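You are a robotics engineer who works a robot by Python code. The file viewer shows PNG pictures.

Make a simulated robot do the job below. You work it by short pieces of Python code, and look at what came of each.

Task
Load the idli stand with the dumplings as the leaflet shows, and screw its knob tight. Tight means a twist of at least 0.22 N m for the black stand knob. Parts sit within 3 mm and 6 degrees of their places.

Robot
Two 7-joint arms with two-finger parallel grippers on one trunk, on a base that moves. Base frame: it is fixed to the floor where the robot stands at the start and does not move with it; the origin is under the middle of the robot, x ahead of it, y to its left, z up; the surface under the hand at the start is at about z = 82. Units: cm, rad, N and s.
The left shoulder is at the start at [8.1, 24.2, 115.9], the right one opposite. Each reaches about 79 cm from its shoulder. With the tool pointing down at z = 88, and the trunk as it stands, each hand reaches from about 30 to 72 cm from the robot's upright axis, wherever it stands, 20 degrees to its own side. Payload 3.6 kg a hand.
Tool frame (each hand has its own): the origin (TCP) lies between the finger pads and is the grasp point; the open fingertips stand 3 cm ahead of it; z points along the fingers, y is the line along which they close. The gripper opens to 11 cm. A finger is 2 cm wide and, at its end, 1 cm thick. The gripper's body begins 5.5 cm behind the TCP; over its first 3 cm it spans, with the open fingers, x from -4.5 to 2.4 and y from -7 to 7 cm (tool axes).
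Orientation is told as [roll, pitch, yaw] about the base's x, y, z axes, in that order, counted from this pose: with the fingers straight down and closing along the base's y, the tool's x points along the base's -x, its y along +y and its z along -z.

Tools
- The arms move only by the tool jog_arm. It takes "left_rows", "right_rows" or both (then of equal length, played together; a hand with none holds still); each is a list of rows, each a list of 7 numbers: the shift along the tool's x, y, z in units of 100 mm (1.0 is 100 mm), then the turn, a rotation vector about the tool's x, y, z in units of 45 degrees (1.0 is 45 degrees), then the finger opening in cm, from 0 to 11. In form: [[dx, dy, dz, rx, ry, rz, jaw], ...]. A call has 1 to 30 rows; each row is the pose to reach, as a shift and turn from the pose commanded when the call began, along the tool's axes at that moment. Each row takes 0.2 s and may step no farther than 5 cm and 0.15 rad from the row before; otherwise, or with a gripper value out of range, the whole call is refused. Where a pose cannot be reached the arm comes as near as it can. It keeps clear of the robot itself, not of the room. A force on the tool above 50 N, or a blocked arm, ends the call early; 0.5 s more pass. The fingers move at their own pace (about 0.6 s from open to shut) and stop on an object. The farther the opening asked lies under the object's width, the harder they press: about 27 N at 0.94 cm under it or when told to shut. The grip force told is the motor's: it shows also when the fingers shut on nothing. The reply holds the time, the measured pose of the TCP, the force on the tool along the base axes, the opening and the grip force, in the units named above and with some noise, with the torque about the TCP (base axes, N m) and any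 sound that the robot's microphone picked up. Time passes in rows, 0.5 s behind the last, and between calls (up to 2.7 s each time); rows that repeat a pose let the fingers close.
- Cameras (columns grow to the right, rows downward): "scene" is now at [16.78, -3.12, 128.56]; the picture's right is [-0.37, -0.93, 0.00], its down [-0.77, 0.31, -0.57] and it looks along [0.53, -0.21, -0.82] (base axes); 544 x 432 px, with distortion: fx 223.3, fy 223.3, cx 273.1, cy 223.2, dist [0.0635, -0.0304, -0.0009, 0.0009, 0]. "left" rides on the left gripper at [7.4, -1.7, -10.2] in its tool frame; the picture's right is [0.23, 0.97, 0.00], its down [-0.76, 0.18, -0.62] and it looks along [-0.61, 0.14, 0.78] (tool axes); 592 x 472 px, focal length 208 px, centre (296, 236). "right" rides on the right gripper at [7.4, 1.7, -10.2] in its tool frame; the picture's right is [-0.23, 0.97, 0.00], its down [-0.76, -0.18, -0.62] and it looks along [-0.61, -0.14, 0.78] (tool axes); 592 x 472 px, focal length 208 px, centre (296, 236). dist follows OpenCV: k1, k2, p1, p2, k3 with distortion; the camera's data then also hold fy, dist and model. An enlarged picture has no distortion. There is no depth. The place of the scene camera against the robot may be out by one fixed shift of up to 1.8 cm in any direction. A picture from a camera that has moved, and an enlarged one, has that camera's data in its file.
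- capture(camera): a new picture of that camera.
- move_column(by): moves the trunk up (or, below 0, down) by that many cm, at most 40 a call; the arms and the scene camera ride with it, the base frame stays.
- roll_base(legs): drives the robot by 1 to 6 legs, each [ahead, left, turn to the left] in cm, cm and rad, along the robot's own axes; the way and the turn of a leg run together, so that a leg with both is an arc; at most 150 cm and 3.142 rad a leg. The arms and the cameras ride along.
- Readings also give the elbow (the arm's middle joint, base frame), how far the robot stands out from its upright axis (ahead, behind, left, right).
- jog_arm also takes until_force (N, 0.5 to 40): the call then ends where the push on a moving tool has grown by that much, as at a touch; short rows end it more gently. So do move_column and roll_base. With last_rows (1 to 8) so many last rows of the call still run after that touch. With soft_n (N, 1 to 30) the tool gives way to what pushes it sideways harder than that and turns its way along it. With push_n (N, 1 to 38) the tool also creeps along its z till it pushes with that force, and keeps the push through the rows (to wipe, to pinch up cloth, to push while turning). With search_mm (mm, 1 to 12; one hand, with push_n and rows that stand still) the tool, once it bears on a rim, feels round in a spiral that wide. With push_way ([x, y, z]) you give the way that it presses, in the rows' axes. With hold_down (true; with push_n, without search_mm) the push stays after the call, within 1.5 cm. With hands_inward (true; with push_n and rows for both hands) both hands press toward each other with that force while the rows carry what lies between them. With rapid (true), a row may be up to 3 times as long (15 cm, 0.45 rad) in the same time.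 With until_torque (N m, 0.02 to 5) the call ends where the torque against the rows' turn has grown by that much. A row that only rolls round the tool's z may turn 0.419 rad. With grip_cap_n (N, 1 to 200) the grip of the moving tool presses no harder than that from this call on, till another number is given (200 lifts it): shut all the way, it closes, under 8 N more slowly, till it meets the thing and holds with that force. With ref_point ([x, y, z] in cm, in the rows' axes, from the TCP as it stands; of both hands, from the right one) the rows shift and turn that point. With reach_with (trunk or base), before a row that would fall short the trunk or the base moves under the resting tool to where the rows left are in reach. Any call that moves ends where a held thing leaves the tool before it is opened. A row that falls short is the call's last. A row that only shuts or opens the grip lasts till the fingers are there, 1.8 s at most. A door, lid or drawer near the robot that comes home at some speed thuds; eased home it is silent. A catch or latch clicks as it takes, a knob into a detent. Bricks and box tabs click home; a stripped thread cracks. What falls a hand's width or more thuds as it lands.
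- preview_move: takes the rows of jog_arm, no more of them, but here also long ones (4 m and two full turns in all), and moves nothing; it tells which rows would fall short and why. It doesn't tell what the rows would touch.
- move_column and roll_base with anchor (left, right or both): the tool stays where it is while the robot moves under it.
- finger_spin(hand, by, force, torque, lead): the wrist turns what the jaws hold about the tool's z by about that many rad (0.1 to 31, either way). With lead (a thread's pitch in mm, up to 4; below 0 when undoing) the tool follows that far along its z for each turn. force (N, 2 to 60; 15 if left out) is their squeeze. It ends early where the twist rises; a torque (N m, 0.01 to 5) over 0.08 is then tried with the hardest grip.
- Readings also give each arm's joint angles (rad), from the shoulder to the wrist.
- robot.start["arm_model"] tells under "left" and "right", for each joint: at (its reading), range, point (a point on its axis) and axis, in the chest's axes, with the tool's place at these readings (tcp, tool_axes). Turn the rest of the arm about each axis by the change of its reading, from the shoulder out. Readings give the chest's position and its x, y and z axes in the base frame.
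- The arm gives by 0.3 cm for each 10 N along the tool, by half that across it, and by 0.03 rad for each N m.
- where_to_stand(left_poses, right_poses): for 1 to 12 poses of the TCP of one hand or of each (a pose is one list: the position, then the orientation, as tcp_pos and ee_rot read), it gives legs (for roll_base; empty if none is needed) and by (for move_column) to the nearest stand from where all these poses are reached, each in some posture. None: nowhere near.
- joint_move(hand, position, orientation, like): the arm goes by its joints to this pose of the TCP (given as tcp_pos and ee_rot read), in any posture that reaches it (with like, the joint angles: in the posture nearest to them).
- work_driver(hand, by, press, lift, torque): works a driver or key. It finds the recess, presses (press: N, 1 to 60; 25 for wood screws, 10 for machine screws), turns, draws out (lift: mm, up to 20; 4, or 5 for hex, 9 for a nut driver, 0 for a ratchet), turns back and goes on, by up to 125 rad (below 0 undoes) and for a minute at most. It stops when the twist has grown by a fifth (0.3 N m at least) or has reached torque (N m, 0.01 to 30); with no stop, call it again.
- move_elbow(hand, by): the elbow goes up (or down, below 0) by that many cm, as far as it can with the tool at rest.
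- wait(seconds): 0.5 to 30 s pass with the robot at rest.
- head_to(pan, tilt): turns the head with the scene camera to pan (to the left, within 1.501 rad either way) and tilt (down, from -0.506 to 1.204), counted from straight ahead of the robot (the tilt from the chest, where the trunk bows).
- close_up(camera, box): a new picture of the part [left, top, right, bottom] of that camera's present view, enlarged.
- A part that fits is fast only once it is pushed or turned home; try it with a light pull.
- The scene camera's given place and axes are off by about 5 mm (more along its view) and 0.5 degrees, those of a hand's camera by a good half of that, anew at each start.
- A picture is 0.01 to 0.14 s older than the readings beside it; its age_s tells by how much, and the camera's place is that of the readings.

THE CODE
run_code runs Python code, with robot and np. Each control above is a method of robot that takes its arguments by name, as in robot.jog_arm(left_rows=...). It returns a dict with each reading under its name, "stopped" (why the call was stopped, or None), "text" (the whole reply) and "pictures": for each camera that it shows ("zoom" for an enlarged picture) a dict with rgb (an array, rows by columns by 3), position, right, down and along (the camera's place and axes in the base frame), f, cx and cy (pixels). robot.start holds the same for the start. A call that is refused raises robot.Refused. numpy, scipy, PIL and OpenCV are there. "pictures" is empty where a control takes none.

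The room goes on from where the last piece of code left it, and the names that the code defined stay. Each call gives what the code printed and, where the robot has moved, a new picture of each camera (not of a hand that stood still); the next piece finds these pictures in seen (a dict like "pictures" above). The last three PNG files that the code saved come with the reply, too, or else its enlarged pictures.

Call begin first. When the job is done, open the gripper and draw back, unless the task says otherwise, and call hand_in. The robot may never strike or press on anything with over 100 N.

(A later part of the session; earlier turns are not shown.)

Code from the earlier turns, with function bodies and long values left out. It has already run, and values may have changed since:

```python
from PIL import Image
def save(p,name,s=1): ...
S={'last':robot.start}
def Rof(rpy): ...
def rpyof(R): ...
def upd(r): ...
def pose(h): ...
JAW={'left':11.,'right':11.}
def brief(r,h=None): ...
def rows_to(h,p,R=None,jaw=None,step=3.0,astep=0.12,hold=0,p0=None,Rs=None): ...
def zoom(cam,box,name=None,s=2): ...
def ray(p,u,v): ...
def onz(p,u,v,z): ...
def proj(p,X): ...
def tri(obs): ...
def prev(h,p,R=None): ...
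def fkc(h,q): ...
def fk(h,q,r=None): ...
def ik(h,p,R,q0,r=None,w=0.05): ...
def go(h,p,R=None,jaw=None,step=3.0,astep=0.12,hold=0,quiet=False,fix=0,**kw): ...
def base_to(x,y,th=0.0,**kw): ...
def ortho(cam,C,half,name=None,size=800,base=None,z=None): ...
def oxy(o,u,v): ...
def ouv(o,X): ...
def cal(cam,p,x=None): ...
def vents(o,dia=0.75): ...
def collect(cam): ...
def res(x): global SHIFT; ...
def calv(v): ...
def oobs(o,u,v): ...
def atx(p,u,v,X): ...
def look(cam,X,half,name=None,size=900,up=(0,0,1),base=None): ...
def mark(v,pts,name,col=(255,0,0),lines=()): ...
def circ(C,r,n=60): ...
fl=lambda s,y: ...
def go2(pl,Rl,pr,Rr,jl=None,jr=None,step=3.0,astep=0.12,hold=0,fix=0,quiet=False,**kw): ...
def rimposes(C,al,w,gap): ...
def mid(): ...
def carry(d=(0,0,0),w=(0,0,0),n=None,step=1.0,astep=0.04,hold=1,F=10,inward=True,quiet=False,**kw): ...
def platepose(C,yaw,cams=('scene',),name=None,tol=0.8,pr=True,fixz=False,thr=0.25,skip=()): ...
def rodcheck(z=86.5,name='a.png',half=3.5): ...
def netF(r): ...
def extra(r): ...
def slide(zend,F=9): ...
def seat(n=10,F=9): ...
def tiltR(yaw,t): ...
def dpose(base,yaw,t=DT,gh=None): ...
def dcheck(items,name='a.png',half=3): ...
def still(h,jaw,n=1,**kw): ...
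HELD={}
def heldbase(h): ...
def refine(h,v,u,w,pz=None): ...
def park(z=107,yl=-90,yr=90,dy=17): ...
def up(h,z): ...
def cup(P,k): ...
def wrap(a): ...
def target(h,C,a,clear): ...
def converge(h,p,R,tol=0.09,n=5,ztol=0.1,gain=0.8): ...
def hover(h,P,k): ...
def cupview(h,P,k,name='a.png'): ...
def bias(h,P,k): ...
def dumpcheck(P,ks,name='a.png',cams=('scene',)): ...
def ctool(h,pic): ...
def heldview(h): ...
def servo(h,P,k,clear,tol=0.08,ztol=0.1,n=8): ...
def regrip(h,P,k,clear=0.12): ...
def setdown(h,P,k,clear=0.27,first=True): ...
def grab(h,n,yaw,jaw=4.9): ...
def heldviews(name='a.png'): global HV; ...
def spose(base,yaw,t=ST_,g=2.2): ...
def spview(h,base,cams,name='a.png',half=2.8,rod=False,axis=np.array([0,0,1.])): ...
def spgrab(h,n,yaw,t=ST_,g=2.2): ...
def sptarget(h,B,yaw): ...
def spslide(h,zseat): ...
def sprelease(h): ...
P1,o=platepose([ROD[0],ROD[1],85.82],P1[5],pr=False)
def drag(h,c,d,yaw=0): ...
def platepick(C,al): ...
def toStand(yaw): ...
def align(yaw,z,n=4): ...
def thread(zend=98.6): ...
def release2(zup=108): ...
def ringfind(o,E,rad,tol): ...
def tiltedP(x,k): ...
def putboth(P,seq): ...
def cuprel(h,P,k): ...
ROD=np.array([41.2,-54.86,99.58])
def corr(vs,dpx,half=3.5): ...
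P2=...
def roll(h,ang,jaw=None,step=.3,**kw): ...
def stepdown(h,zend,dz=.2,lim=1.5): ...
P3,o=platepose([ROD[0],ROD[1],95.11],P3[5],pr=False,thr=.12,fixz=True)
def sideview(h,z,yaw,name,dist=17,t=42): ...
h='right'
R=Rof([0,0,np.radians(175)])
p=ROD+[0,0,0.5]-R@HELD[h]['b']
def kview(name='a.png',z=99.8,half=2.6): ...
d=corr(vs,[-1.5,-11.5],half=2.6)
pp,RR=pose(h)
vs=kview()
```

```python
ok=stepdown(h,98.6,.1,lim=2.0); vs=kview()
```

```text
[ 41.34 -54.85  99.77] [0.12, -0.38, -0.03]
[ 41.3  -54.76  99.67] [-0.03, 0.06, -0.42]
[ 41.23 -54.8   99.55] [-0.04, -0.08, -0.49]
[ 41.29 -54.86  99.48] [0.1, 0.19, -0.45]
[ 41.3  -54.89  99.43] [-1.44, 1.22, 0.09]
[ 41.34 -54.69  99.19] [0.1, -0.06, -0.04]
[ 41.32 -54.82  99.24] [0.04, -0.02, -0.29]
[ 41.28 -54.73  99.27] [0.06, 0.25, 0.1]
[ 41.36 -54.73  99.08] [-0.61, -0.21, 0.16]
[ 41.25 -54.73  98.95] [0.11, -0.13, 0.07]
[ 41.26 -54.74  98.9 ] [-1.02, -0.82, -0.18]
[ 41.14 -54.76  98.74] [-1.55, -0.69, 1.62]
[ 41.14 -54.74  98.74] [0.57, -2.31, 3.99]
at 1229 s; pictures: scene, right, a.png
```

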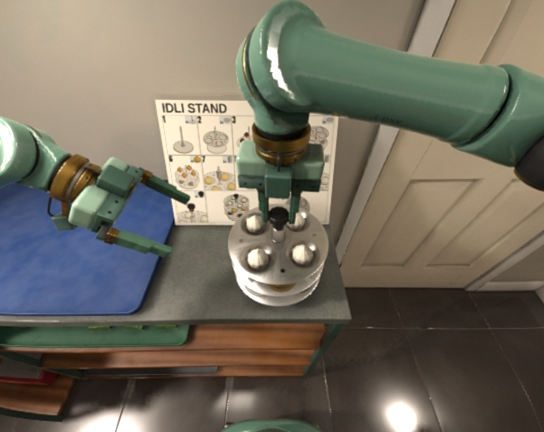

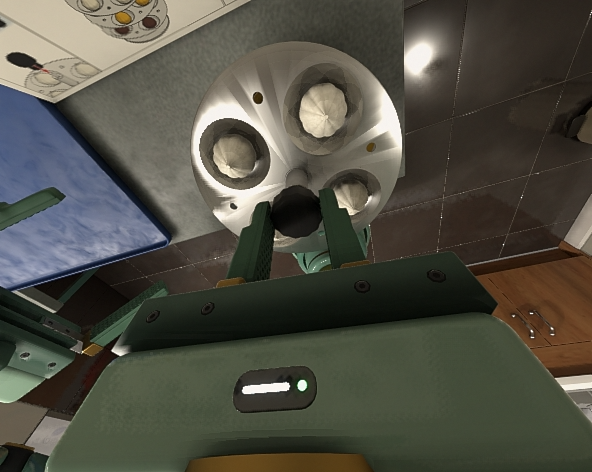

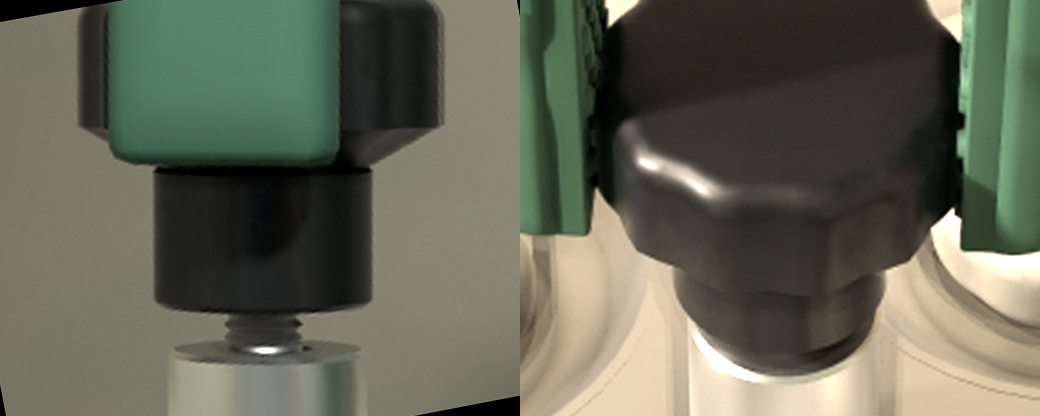

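```python
r=roll(h,3.2,step=.13,push_n=4,until_torque=0.12); brief(r,h); print(r['right_joint angles'])
vs=kview(); x,o=platepose([ROD[0],ROD[1],95.11],P3[5],pr=False,thr=.12,fixz=True)
```

```text
right t 1234.1 pos [41.2, -54.63, 103.27] rot [-0.001, -0.001, -0.148] F [-1.4, 0.4, 2.8] T [-0.01, 0.05, 0.03] w 3.47 gf 10.3 stop None
[2.323, 0.155, -2.084, 1.712, 2.525, -1.361, 1.812]

plate [ 41.3  -54.77  95.11] tilt deg [ 0.01 -0.06] yaw deg 6.43 n 4 res 0.437
at 1234 s; pictures: scene, right, a.png
```

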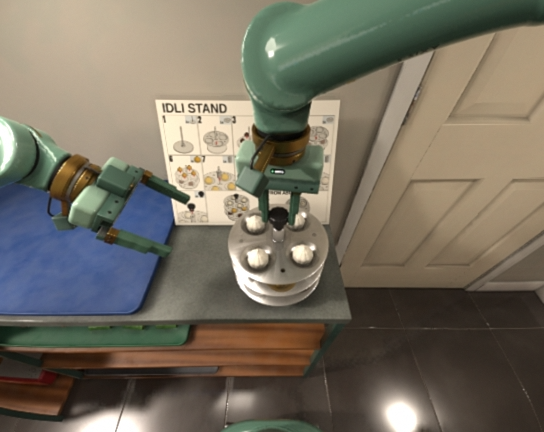

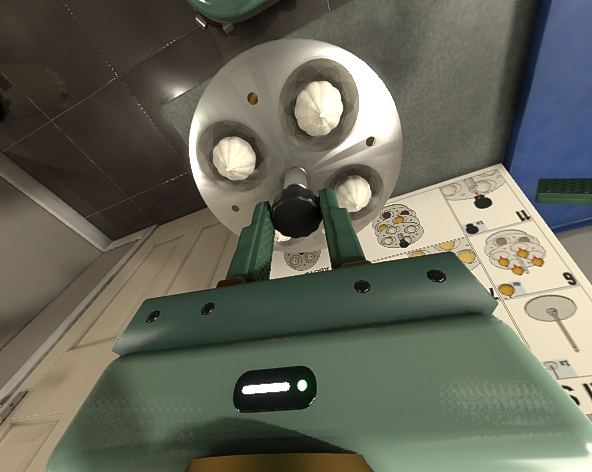

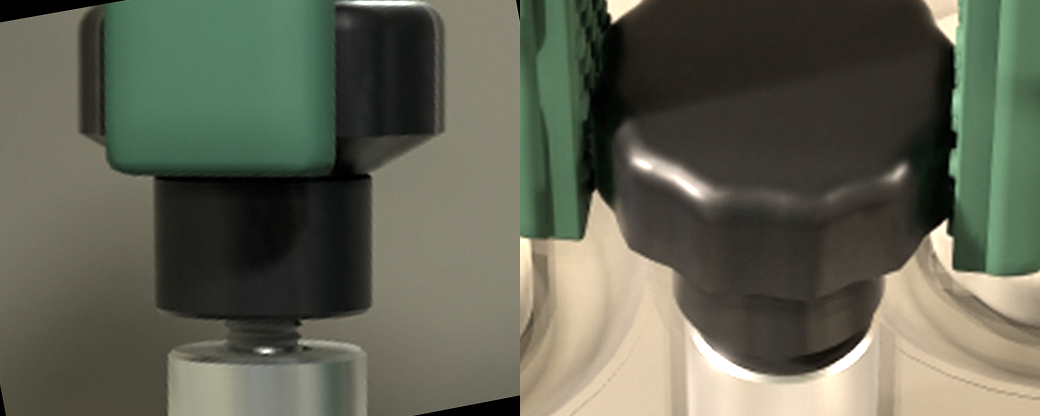

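```python
def back(ang=np.pi,dz=0.12,jaw=4.5):
    still(h,jaw,3); n=int(np.ceil(ang/.3))
    r=upd(robot.jog_arm(right_rows=[[0,0,float(-dz/10*(i+1)/n),0,0,float(-ang*(i+1)/n/(np.pi/4)),jaw] for i in range(n)])); extra(r)
def stroke(ang=np.pi,push=4,tq=0.1,cap=12,step=.13):
    still(h,0,1,grip_cap_n=cap); r=still(h,0,3); print('grip',r['right_grip_width'],r['right_mean force'],r['right_tcp_pos'])
    y0=r['right_ee_rot'][2]; r=roll(h,ang,step=step,push_n=push,until_torque=tq); brief(r,h); return r
for i in range(4):
    back(); r=stroke()
    if r['stopped']: break
vs=kview()
```

```text
grip 3.48 [1.19, -0.79, 1.67] [41.19, -54.78, 103.45]
right t 1245.0 pos [41.19, -54.58, 103.24] rot [0.0, 0.0, -0.145] F [-3.2, -0.7, 5.8] T [0.0, 0.12, 0.03] w 3.48 gf 11.2 stop None
grip 3.46 [-1.74, -0.87, 0.3] [41.08, -54.6, 103.15]
right t 1256.7 pos [41.28, -54.61, 103.03] rot [0.0, 0.0, -0.146] F [-0.5, -0.4, 3.3] T [-0.03, -0.02, 0.05] w 3.46 gf 10.4 stop None
grip 3.45 [1.5, -0.27, -0.29] [41.37, -54.67, 103.02]
right t 1267.3 pos [41.23, -54.54, 102.93] rot [0.0, 0.004, -0.145] F [-1.5, -1.4, 2.8] T [0.0, 0.03, 0.0] w 3.45 gf 10.2 stop None
grip 3.43 [-2.11, -0.63, -0.23] [41.34, -54.46, 102.77]
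right t 1278.3 pos [41.22, -54.49, 102.72] rot [0.004, 0.0, -0.143] F [-5.0, 3.7, 4.1] T [0.22, 0.08, 0.08] w 3.43 gf 10.3 stop None
at 1278 s; pictures: scene, right, a.png
```

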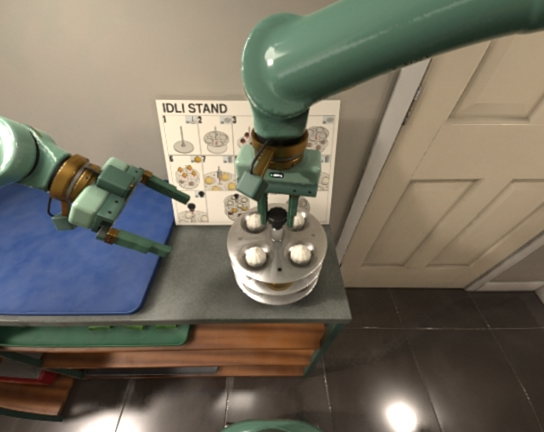

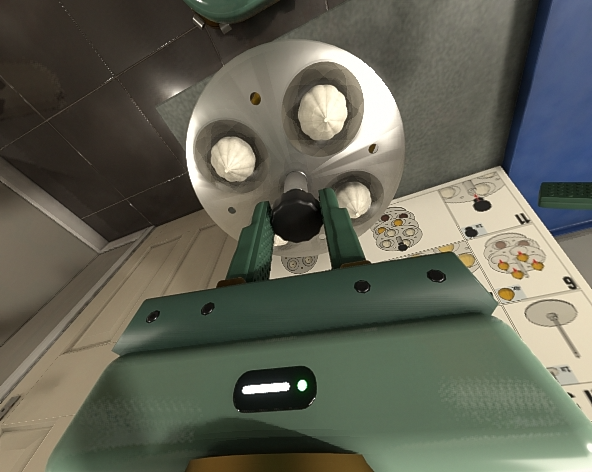

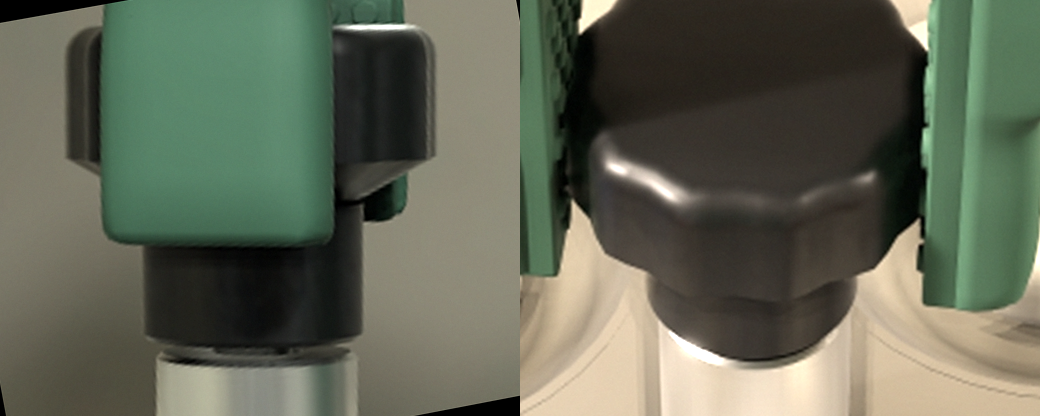

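```python
def relieve(n=4,fz=None):
    for i in range(n):
        r=upd(robot.wait(seconds=.8)); F=np.array(r['right_mean force']); print('F',F)
        if np.linalg.norm(F[:2])<1.2 and (fz is None or abs(F[2]-fz)<1.5): break
        pp,RR=pose(h); go(h,pp+np.r_[np.clip(F[:2]*.013,-.08,.08),0 if fz is None else np.clip((F[2]-fz)*.022,-.2,.2)],RR,hold=1,quiet=True)
relieve(fz=1)
back(dz=0.25); brief(S['last'],h)
x,o=platepose([41.27,-54.57,95.11],P3[5],thr=.12,fixz=True,skip=[('scene',0)],name='b.png'); vs=dumpcheck(x,[0,3,1,2])
```

```text
F [-4.45  3.85  4.56]
F [-1.93  3.76  2.29]
F [-1.79  4.13  0.07]
F [-2.4   1.77 -0.04]
right t 1287.0 pos [41.27, -54.5, 102.93] rot [-0.001, 0.001, 3.001] F [0.2, 0.1, 0.6] T [0.03, -0.01, -0.02] w 4.46 gf 0.0 stop None
   scene 1 [0.4  0.05 0.  ] 0.38;   scene 2 [0.04 0.32 0.  ] 2.09;   scene 3 [-0.19 -0.02  0.  ] 0.52;
plate [ 41.36 -54.56  95.11] tilt deg [-0. -0.] yaw deg 3.57 n 3 res 0.019
at 1287 s; pictures: scene, right, b.png, a.png
```

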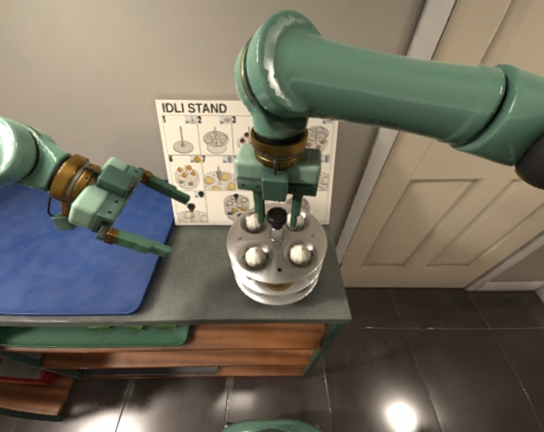

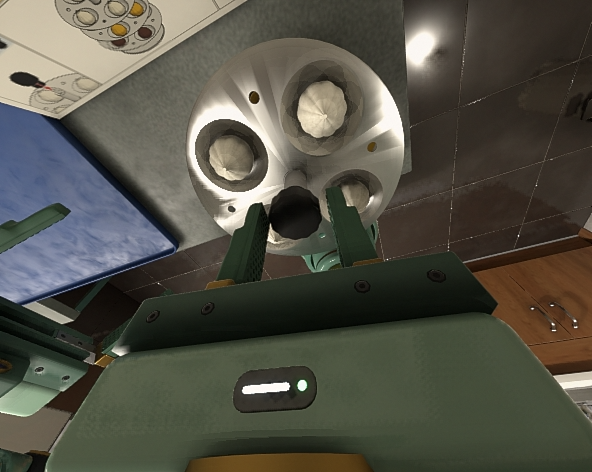

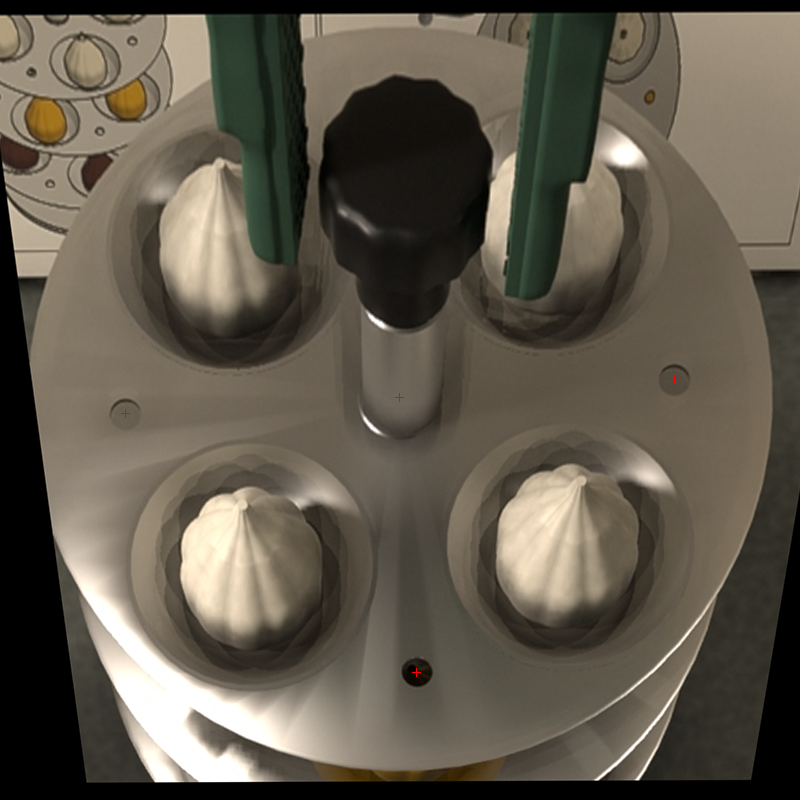

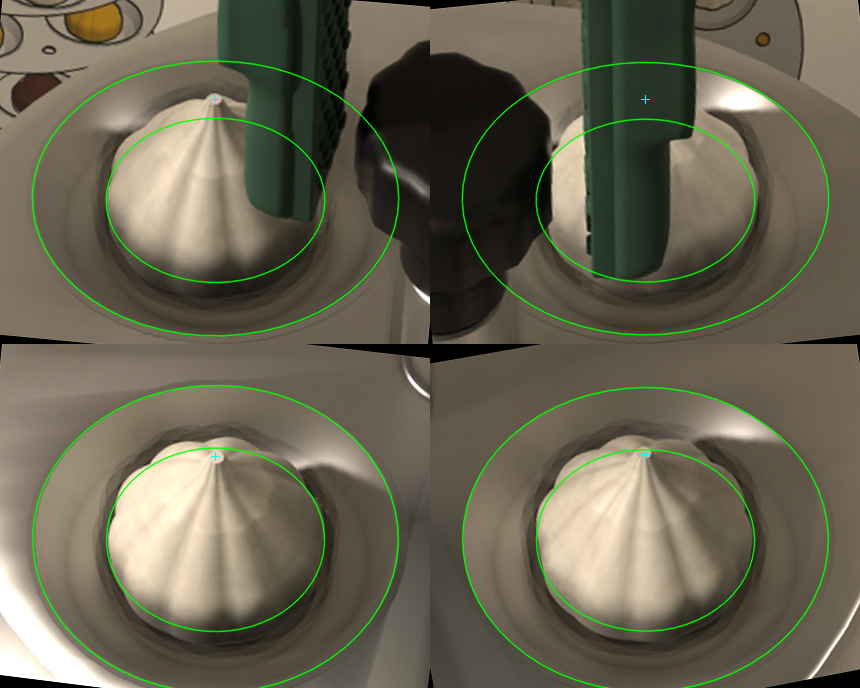

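```python
P3=x.copy(); ROD[:2]=[41.37,-54.56]
def yaws(cam,guess,name='a.png'):
    b=robot.capture(camera=cam)['pictures'][cam]; ims=[]; out={}
    va=np.arctan2(*(b['position'][:2]-ROD[:2])[::-1])
    for n,z,y0 in (('P1',85.82,guess[0]),('P2',90.47,guess[1]),('P3',95.11,guess[2])):
        for j in range(4):
            a=np.radians(y0)+j*np.pi/2
            if abs(wrap(a-va))>np.radians(55): continue
            E=np.array([ROD[0]+7.01*np.cos(a),ROD[1]+7.01*np.sin(a),z])
            o=ortho(cam,E,1.6,size=128,base=b); X,sc=ringfind(o,E,.375,.55); ims.append(mark(o,[X],None))
            print(n,'yaw',np.degrees(wrap(np.arctan2(*(X-ROD)[1::-1])-j*np.pi/2)).round(2),'r',np.linalg.norm((X-ROD)[:2]).round(2),round(sc,2))
    Image.fromarray(np.clip(np.hstack(ims)*1.4,0,255).astype(np.uint8)).resize((200*len(ims),200)).save(name)
yaws('left',[2,48,3.6])
```

```text
P1 yaw 0.95 r 7.19 0.28
P2 yaw 49.96 r 7.21 0.29
P2 yaw 46.21 r 7.14 0.37
P3 yaw 3.24 r 7.46 0.57
at 1287 s; pictures: a.png
```

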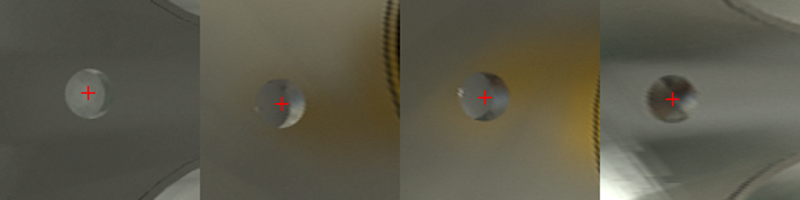

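```python
def top():
    x,o=platepose([ROD[0],ROD[1],95.11],P3[5],thr=.12,fixz=True,skip=[('scene',0)],pr=False); return x
def regrab(cap=12):
    pp,RR=pose(h); R=Rof([0,0,rpyof(RR)[2]]); converge(h,np.array([ROD[0],ROD[1],103.0]),R,tol=.07,ztol=.2,n=4)
    still(h,0,1,grip_cap_n=cap); r=still(h,0,3); relieve(3)
for i in range(3):
    if i: back(np.pi/2,dz=.15)
    regrab(); r=roll(h,np.pi/2,step=.1,push_n=5,until_torque=0.09); brief(r,h); relieve(2,fz=2)
    x=top(); P3=x; ROD[:2]=x[:2]
    if r['stopped']: break
vs=kview()
```

```text
right err [ 0.12 -0.03  0.06] iters 3
F [1.67 2.95 0.78]
F [-0.82  2.6   1.25]
F [-1.42  2.4   0.98]
right t 1298.4 pos [41.35, -54.3, 102.86] rot [0.002, 0.002, 1.425] F [-1.5, 0.8, 5.8] T [0.08, 0.08, 0.05] w 3.46 gf 11.0 stop None
F [-1.65  2.35  5.33]
F [-1.71 -0.26  3.18]

plate [ 41.37 -54.57  95.11] tilt deg [ 0. -0.] yaw deg 3.56 n 3 res 0.018
right err [ 0.02 -0.03  0.05] iters 1
F [1.69 2.93 0.98]
F [-0.71  2.48  0.78]
F [-1.24  2.2   1.22]
right t 1313.3 pos [41.34, -54.49, 103.03] rot [0.002, -0.003, 1.425] F [-0.9, -0.9, 6.2] T [0.0, 0.05, -0.01] w 3.44 gf 10.4 stop None
F [-1.89 -0.76  6.13]
F [-1.88 -0.34  1.16]

plate [ 41.37 -54.58  95.11] tilt deg [ 0. -0.] yaw deg 3.56 n 3 res 0.02
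right err [-0.07 -0.1   0.11] iters 3
F [-2.36 -0.25  0.13]
F [-2.08 -0.09  0.16]
F [ 0.39 -0.22  0.51]
right t 1330.5 pos [41.58, -54.31, 102.84] rot [-0.009, -0.003, 1.426] F [3.2, 2.0, 5.7] T [0.03, -0.19, 0.01] w 3.46 gf 11.1 stop None
F [3.84 1.93 5.46]
F [1.26 1.87 3.16]

plate [ 41.36 -54.59  95.11] tilt deg [-0. -0.] yaw deg 3.55 n 3 res 0.017
at 1333 s; pictures: scene, right, a.png
```

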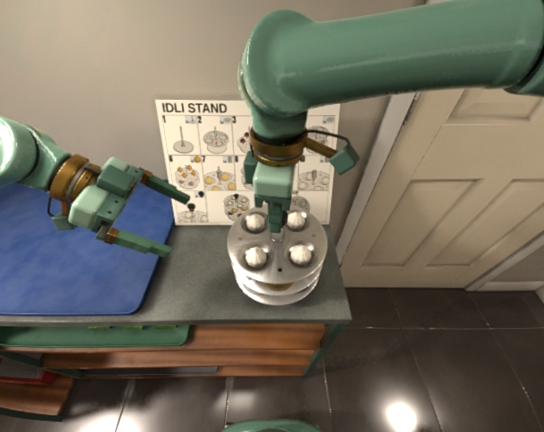

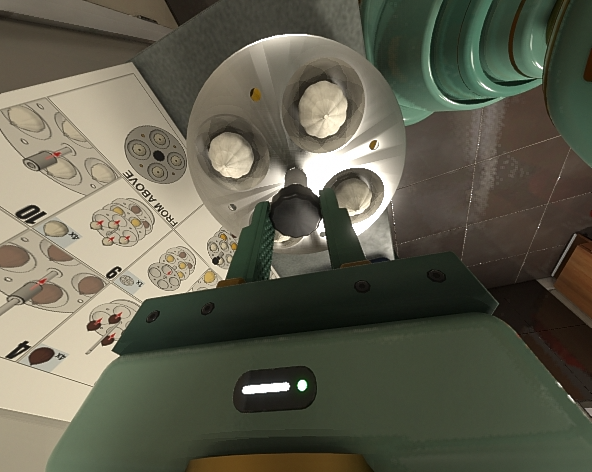

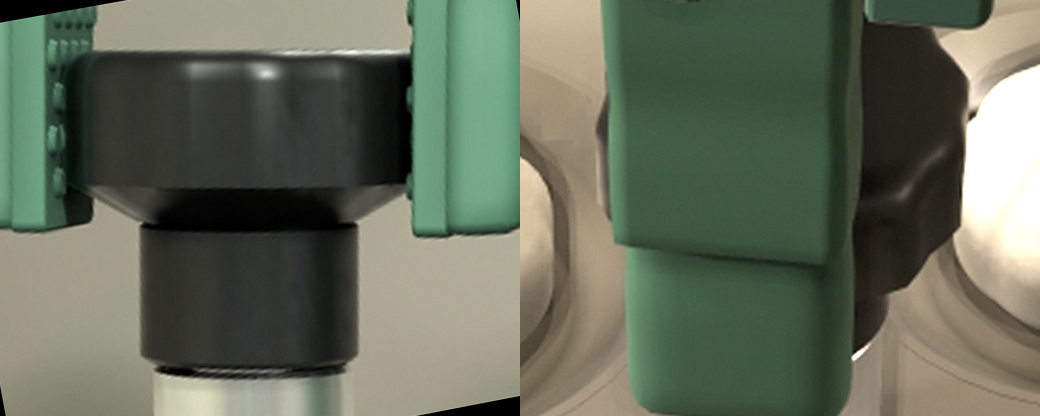

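```python
relieve(3,fz=.5); still(h,4.6,3); pp,RR=pose(h); go(h,pp+[0,0,4],RR,step=.8,quiet=True); go(h,[41.4,-74,110],Rof([0,0,np.pi/2]),quiet=True)
go2([42.5,-35,101],tiltR(np.radians(-90),np.radians(40)),[40.5,-74,101],tiltR(np.radians(90),np.radians(40)),jl=11,jr=11,quiet=True); upd(robot.wait(seconds=.6))
yaws('left',[1.5,48,3.6]); yaws('right',[1.5,48,3.6],'b.png')
```

```text
F [3.25 2.41 0.97]
F [ 1.13 -0.35  3.58]
F [ 1.05 -0.67  1.23]
P1 yaw 1.03 r 7.05 0.29
P2 yaw 47.94 r 7.06 0.34
P2 yaw 47.67 r 6.94 0.47
P3 yaw 3.08 r 7.02 1.02
P1 yaw 2.4 r 6.78 0.16
P2 yaw 47.19 r 6.84 0.6
P2 yaw 49.56 r 6.85 0.37
P3 yaw 3.52 r 6.76 0.94
at 1343 s; pictures: scene, right, left, a.png, b.png
```

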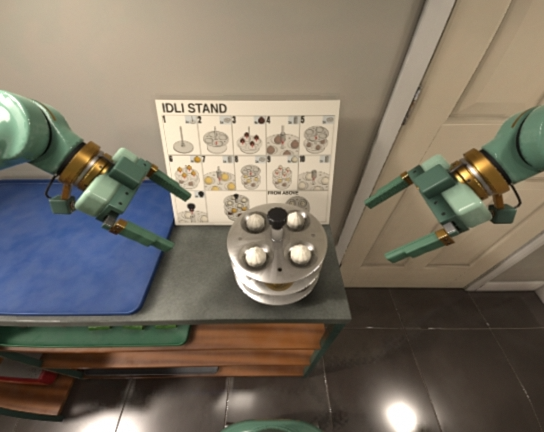

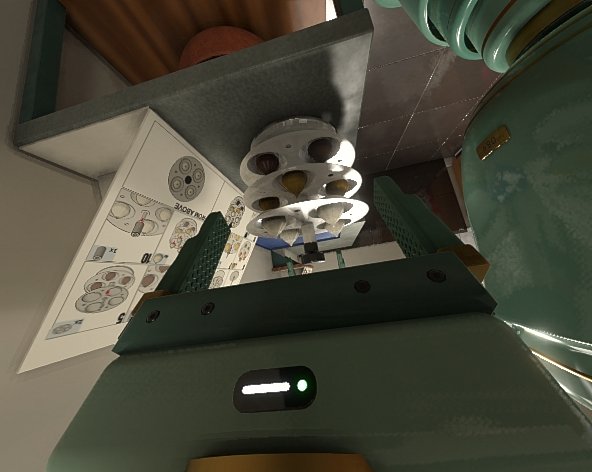

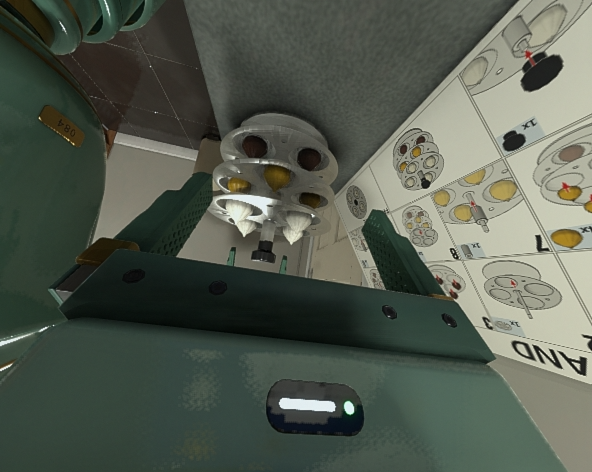

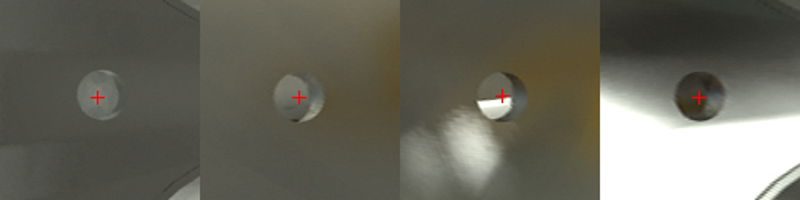

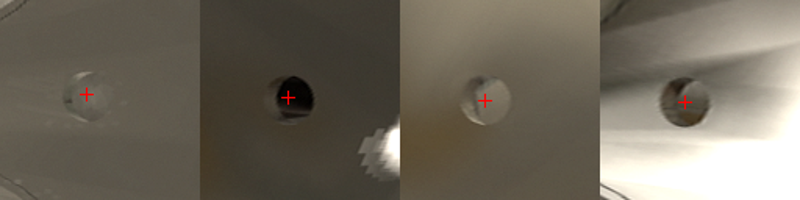

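```python
g='left'; w0=6.0; R=tiltR(-np.pi/2,np.radians(14))
def rimp(gap): return np.array([ROD[0],ROD[1]+9.5+gap,90.47])-R@np.array([-1,w0/2+.45,2.0])
go(g,rimp(4)+[0,0,9],R,jaw=w0,quiet=True); go(g,rimp(2),R,step=1,until_force=4,quiet=True); go(g,rimp(.4),R,step=.4,hold=2,until_force=3,quiet=True); converge(g,rimp(.4),R,tol=.12,ztol=.2,n=3)
for i in range(10):
    pp,RR=pose(g); r=go(g,pp+[0,-.07,0],RR,hold=5,quiet=True); F=r['left_mean force']; print(pose(g)[0]-rimp(0),F)
    if F[1]>0.9: break
x=top(); look('scene',[ROD[0]-2,ROD[1]+8,92],8,'a.png',size=600)
```

```text
left err [ 0.13 -0.1  -0.09] iters 2
[0.08 0.4  0.1 ] [-0.04, -0.21, -0.09]
[-0.01  0.13  0.16] [0.19, 0.07, -0.22]
[0.06 0.09 0.05] [-0.03, 1.01, 0.04]

plate [ 41.37 -54.65  95.11] tilt deg [ 0. -0.] yaw deg 3.71 n 3 res 0.015
at 1356 s; pictures: scene, left, a.png
```

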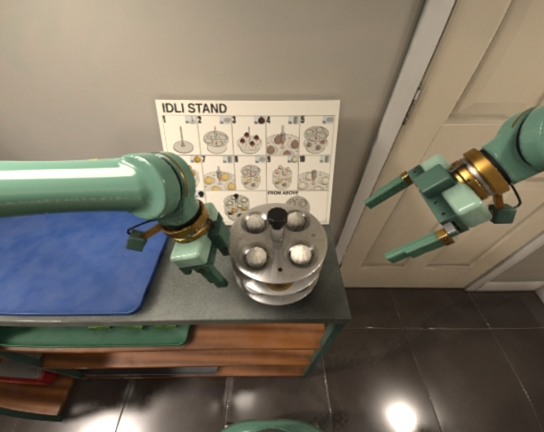

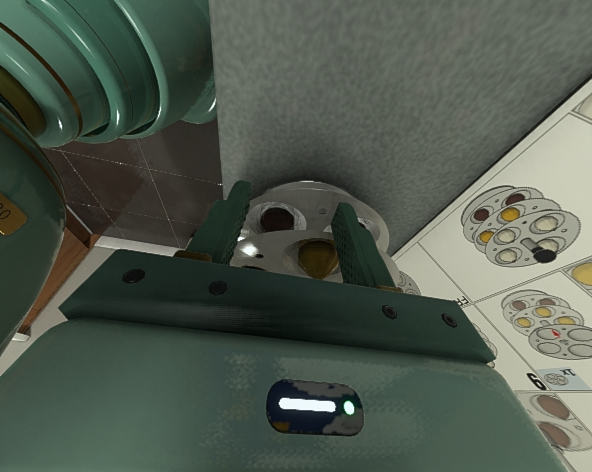

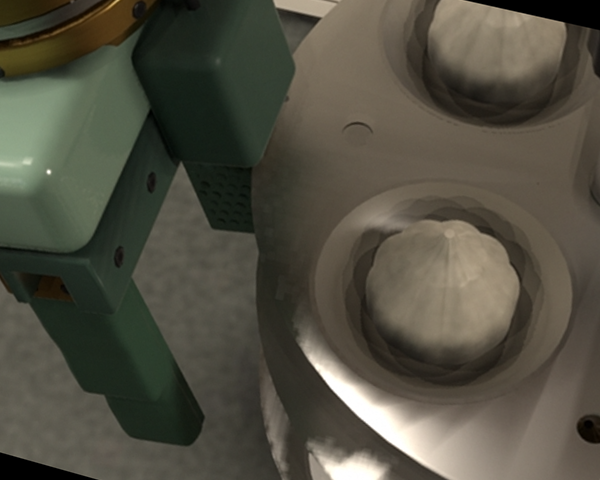

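```python
r=still(g,w0+.55,5); print(r['left_mean force'],r['left_grip_width']); x=top(); yaws('right',[1.5,47,2.4],'b.png')
```

```text
[0.1, 0.31, 0.17] 6.53

plate [ 41.36 -54.64  95.11] tilt deg [ 0. -0.] yaw deg 3.7 n 3 res 0.018
P1 yaw 2.55 r 6.79 0.16
P2 yaw 47.52 r 6.86 0.72
P2 yaw 49.55 r 6.87 0.48
P3 yaw 3.27 r 7.0 0.36
at 1357 s; pictures: scene, left, b.png
```

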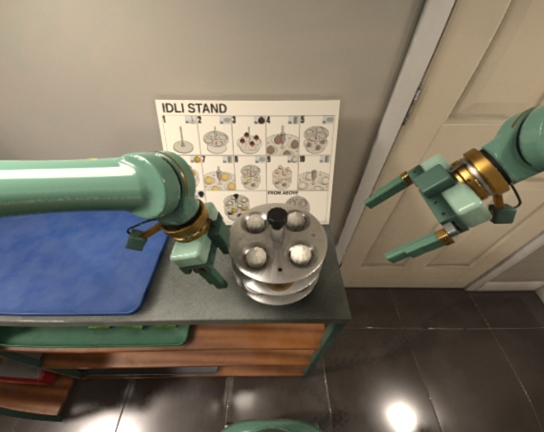

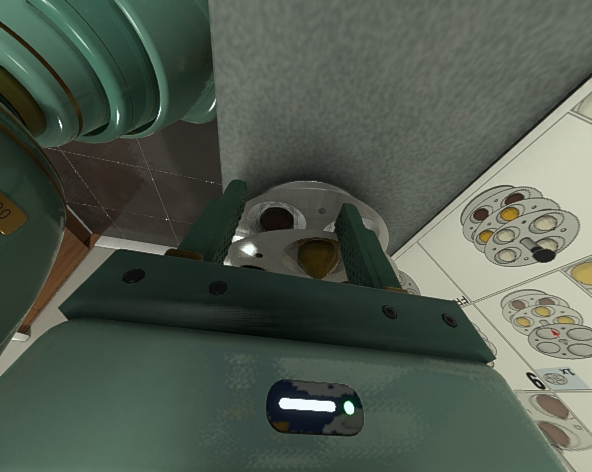

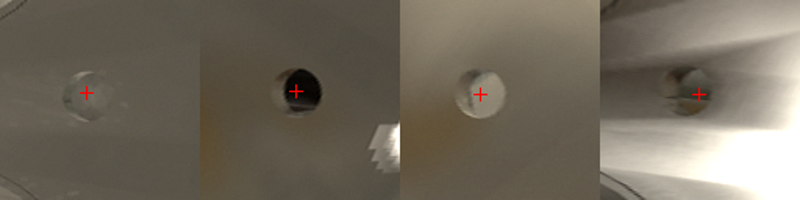

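```python
for i in range(8):
    pp,RR=pose(g); r=go(g,pp+[0,-.04,0],RR,hold=5,quiet=True); F=r['left_mean force']; print(pose(g)[0]-rimp(0),F)
    if F[1]>1.7: break
x=top()
if x[5]>np.radians(2.9):
    r=still(g,JAW[g]+float(np.clip((x[5]-np.radians(2.1))*19,.32,.6)),5); print(r['left_mean force'],r['left_grip_width']); x=top()
yaws('right',[1.5,47,2.4],'b.png')
```

```text
[-0.05  0.07  0.26] [-0.19, 1.75, -0.42]

plate [ 41.37 -54.67  95.11] tilt deg [ 0. -0.] yaw deg 3.95 n 3 res 0.014
[0.17, 0.83, -0.17] 7.12

plate [ 41.38 -54.65  95.11] tilt deg [-0. -0.] yaw deg 3.43 n 3 res 0.017
P1 yaw 2.5 r 6.78 0.16
P2 yaw 47.34 r 6.87 0.67
P2 yaw 48.94 r 6.9 0.49
P3 yaw 3.12 r 7.01 0.38
at 1360 s; pictures: scene, left, b.png
```

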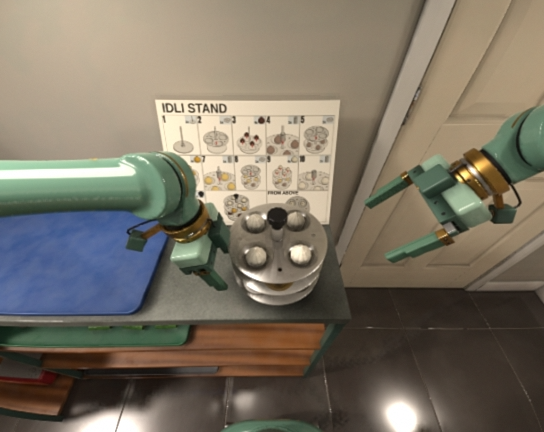

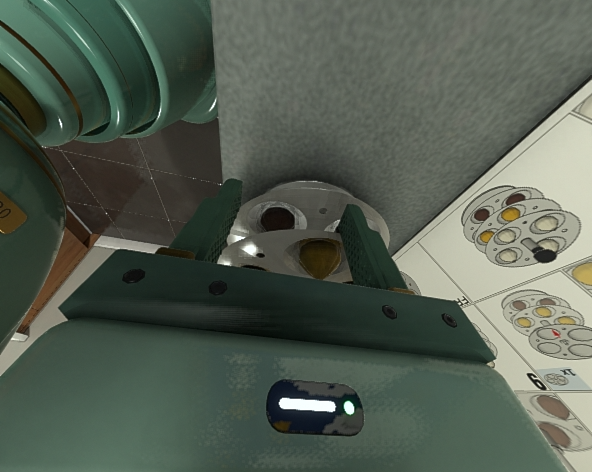

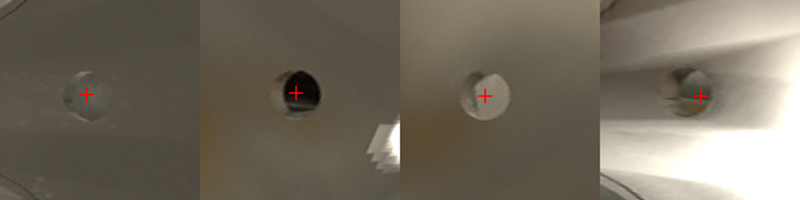

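```python
pp,RR=pose(g); go(g,pp+[0,.45,0],RR,step=.15,hold=1,quiet=True); still(g,4.4,3)
for i in range(12):
    pp,RR=pose(g); r=go(g,pp+[0,-.06,0],RR,hold=5,quiet=True); F=r['left_mean force']
    if F[1]>1.3: break
print(pose(g)[0]-rimp(0),F); x=top()
for i in range(3):
    if x[5]<np.radians(2.45): break
    r=still(g,JAW[g]+float(np.clip((x[5]-np.radians(2.1))*19,.32,.45)),5); print(r['left_mean force'],r['left_grip_width']); x=top()
yaws('right',[1.5,47,2.4],'b.png')
```

```text
[-0.13  0.02  0.2 ] [-0.24, 2.52, -0.2]

plate [ 41.39 -54.66  95.11] tilt deg [ 0. -0.] yaw deg 3.41 n 3 res 0.026
[-0.23, 3.11, -0.27] 4.84

plate [ 41.38 -54.68  95.11] tilt deg [ 0. -0.] yaw deg 2.72 n 3 res 0.018
[-0.25, 3.44, -0.62] 5.16

plate [ 41.38 -54.67  95.11] tilt deg [ 0. -0.] yaw deg 2.46 n 3 res 0.018
[-0.12, 3.19, -0.23] 5.45

plate [ 41.38 -54.68  95.11] tilt deg [ 0. -0.] yaw deg 1.8 n 3 res 0.022
P1 yaw 2.49 r 6.8 0.15
P2 yaw 44.61 r 6.89 0.42
P2 yaw 45.38 r 6.96 0.48
P3 yaw 1.76 r 6.9 0.61
at 1380 s; pictures: scene, left, b.png
```

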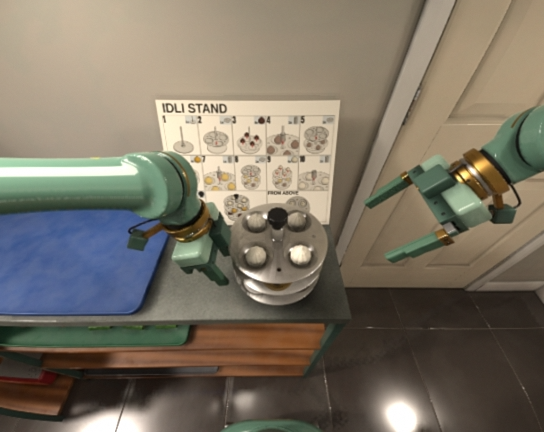

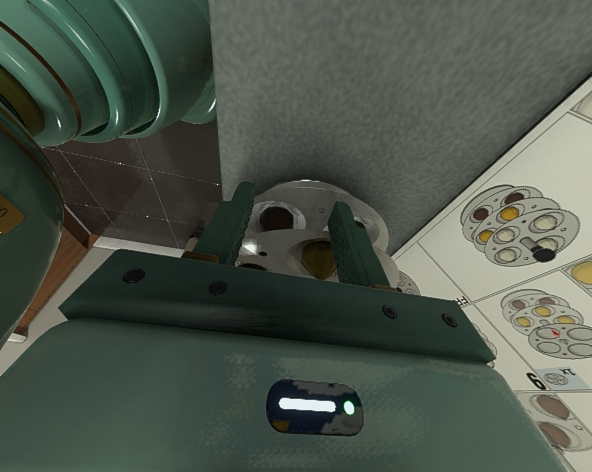

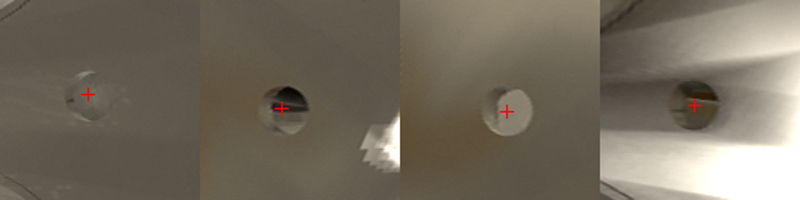

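```python
r=still(g,JAW[g]-.55,5); print(r['left_mean force'],r['left_grip_width']); x=top(); yaws('right',[1.5,46.5,2.4],'b.png')
```

```text
[-0.11, 3.19, -0.62] 4.87

plate [ 41.37 -54.69  95.11] tilt deg [ 0. -0.] yaw deg 2.59 n 3 res 0.015
P1 yaw 2.44 r 6.81 0.15
P2 yaw 46.23 r 6.9 0.53
P2 yaw 47.02 r 6.96 0.48
P3 yaw 2.66 r 6.87 0.49
at 1381 s; pictures: scene, left, b.png
```

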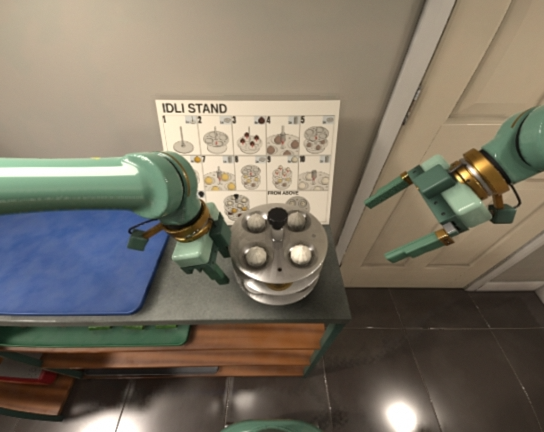

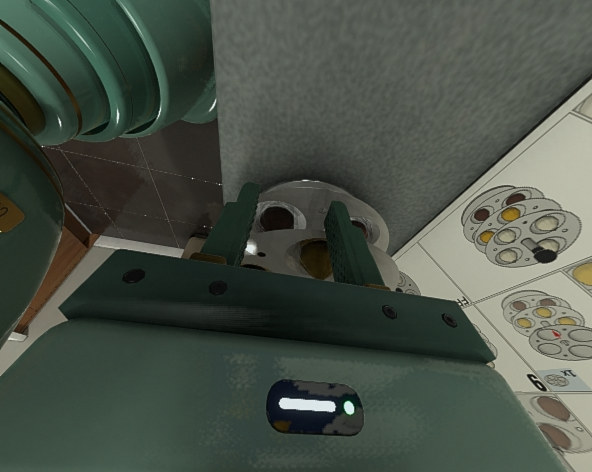

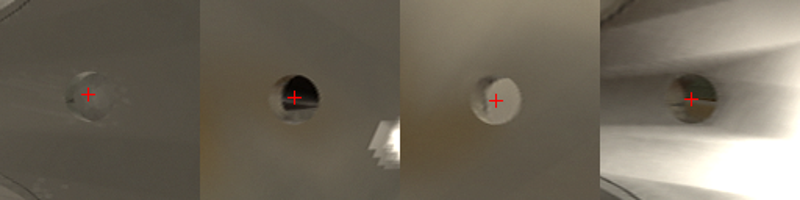

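```python
pp,RR=pose(g); go(g,pp+[0,.5,0],RR,step=.06,hold=1,quiet=True); go(g,pp+[0,4,1],RR,step=1,quiet=True); go(g,pp+[0,9,9],RR,quiet=True)
go(g,[42.5,-35,101],tiltR(np.radians(-90),np.radians(45)),jaw=11,quiet=True); upd(robot.wait(seconds=.6))
x=top(); P3=x; ROD[:2]=x[:2]; yaws('left',[1.5,46.5,2.4],'b.png'); yaws('right',[1.5,46.5,2.4],'b.png')
KY=1.426+np.pi/2
go(h,[41.4,-72,110],Rof([0,0,KY-.8]),jaw=4.8,quiet=True); go(h,[ROD[0],ROD[1],109],Rof([0,0,KY]),quiet=True)
go(h,[ROD[0],ROD[1],106.5],Rof([0,0,KY]),quiet=True); converge(h,np.array([ROD[0],ROD[1],106.5]),Rof([0,0,KY]),tol=.12,ztol=.3)
go(h,[ROD[0],ROD[1],103.0],Rof([0,0,KY]),step=.6,until_force=4,quiet=True)
regrab(); r=roll(h,np.pi/2,step=.06,push_n=8,until_torque=0.09); brief(r,h); x=top(); vs=kview()
```

```text
plate [ 41.36 -54.66  95.11] tilt deg [-0. -0.] yaw deg 2.82 n 3 res 0.016
P1 yaw 1.34 r 7.02 0.29
P2 yaw 45.49 r 6.99 0.46
P2 yaw 46.75 r 6.88 0.44
P3 yaw 2.69 r 6.91 0.83
P1 yaw 1.77 r 6.76 0.16
P2 yaw 45.65 r 6.83 0.43
P2 yaw 47.74 r 6.89 0.35
P3 yaw 2.82 r 6.74 1.28
right err [-0.03  0.08  0.15] iters 0
right err [-0.05  0.04  0.07] iters 3
F [1.18 4.25 0.22]
F [1.81 3.98 0.53]
F [1.43 3.2  0.07]
right t 1407.3 pos [41.44, -54.52, 102.7] rot [-0.002, -0.005, 1.428] F [1.0, 2.5, 7.7] T [0.07, 0.02, 0.05] w 3.46 gf 10.3 stop None

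plate [ 41.34 -54.7   95.11] tilt deg [-0. -0.] yaw deg 2.9 n 3 res 0.016
at 1407 s; pictures: scene, right, left, b.png, a.png
```

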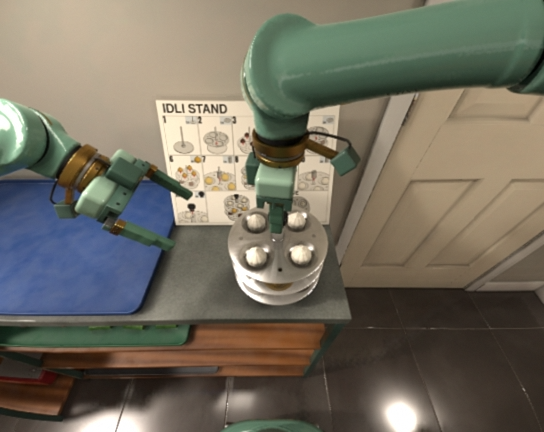

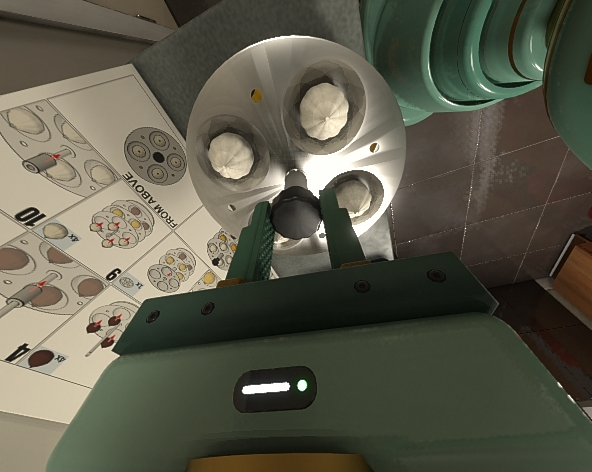

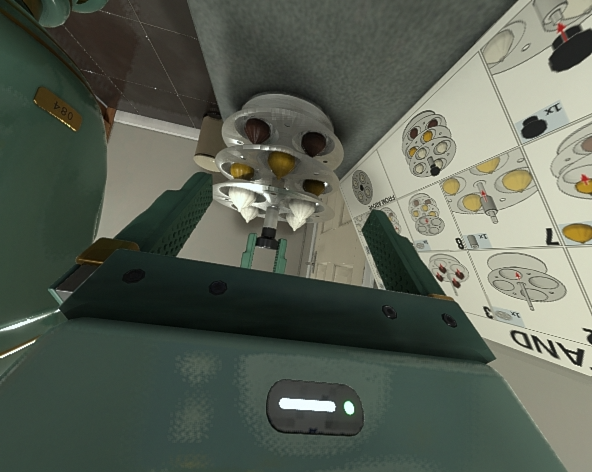

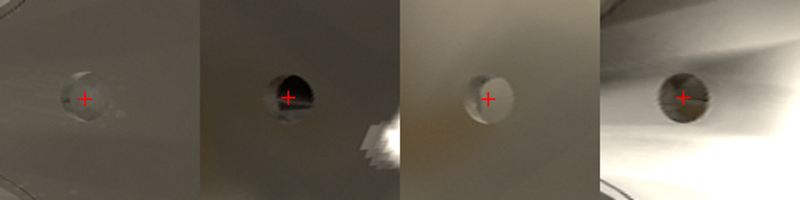

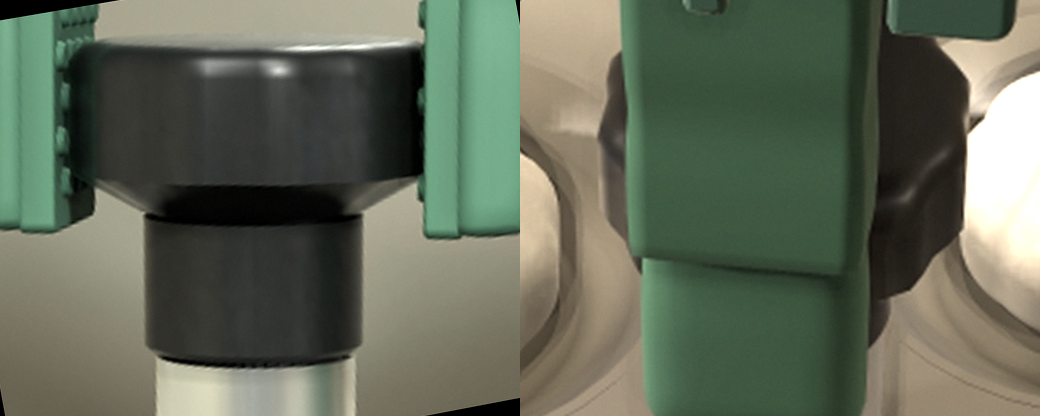

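```python
still(h,0,3,grip_cap_n=200)
def tz(n=4):
    T=[];F=[]
    for i in range(n): r=upd(robot.wait(seconds=.5)); T.append(r['right_torque']); F.append(r['right_mean force'])
    return np.mean(T,0),np.mean(F,0)
def turn(ang,push,step=.04,tq=None):
    kw=dict(push_n=push,hold_down=True)
    if tq: kw['until_torque']=tq
    n=int(np.ceil(ang/step)); rows=[[0,0,0,0,0,float(ang*(i+1)/n/(np.pi/4)),0] for i in range(n)] if ang>0 else []
    rows+=[rows[-1] if rows else [0]*7]*2
    r=upd(robot.jog_arm(right_rows=rows,**kw)); extra(r); T,F=tz(); r=S['last']
    print('yaw',r['right_ee_rot'][2],'T',T.round(3),'F',F,'w',r['right_grip_width'],'gf',r['right_grip_force'],end=' '); x=top(); return T,x,r
T,x,r=turn(0,15); T,x,r=turn(0,15)
for i in range(6):
    T,x,r=turn(.25,15,tq=.12)
    if T[2]>0.1 or abs(x[5]-P3[5])>np.radians(1): break
vs=kview()
```

```text
>> right_still pressing with: 15
yaw 1.427 T [0.06 0.15 0.02] F [ 1.39  1.09 14.49] w 3.43 gf 25.4 
plate [ 41.33 -54.7   95.11] tilt deg [-0. -0.] yaw deg 2.9 n 3 res 0.016
  >> right_still pressing with: 15
yaw 1.427 T [0.04 0.12 0.02] F [ 1.28  1.01 14.64] w 3.43 gf 26.1 
plate [ 41.33 -54.71  95.11] tilt deg [ 0. -0.] yaw deg 2.88 n 3 res 0.017
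  >> right_still pressing with: 15
yaw 1.18 T [ 0.03  0.01 -0.01] F [ 0.59  0.59 15.02] w 3.43 gf 25.6 
plate [ 41.33 -54.71  95.11] tilt deg [ 0. -0.] yaw deg 2.88 n 3 res 0.014
  >> right_still pressing with: 15
yaw 0.926 T [0.04 0.01 0.  ] F [ 1.3   1.52 14.3 ] w 3.43 gf 25.6 
plate [ 41.33 -54.71  95.11] tilt deg [ 0. -0.] yaw deg 2.78 n 3 res 0.017
  >> right_still pressing with: 15
yaw 0.679 T [-0.1  -0.11 -0.01] F [ 0.4   0.51 14.35] w 3.43 gf 26.0 
plate [ 41.33 -54.72  95.11] tilt deg [ 0. -0.] yaw deg 2.39 n 3 res 0.014
  >> right_still pressing with: 15
yaw 0.425 T [-0.14 -0.04  0.01] F [-0.15 -1.62 16.16] w 3.43 gf 26.0 
plate [ 41.32 -54.72  95.11] tilt deg [ 0. -0.] yaw deg 1.76 n 3 res 0.016
at 1430 s; pictures: scene, right, a.png
```

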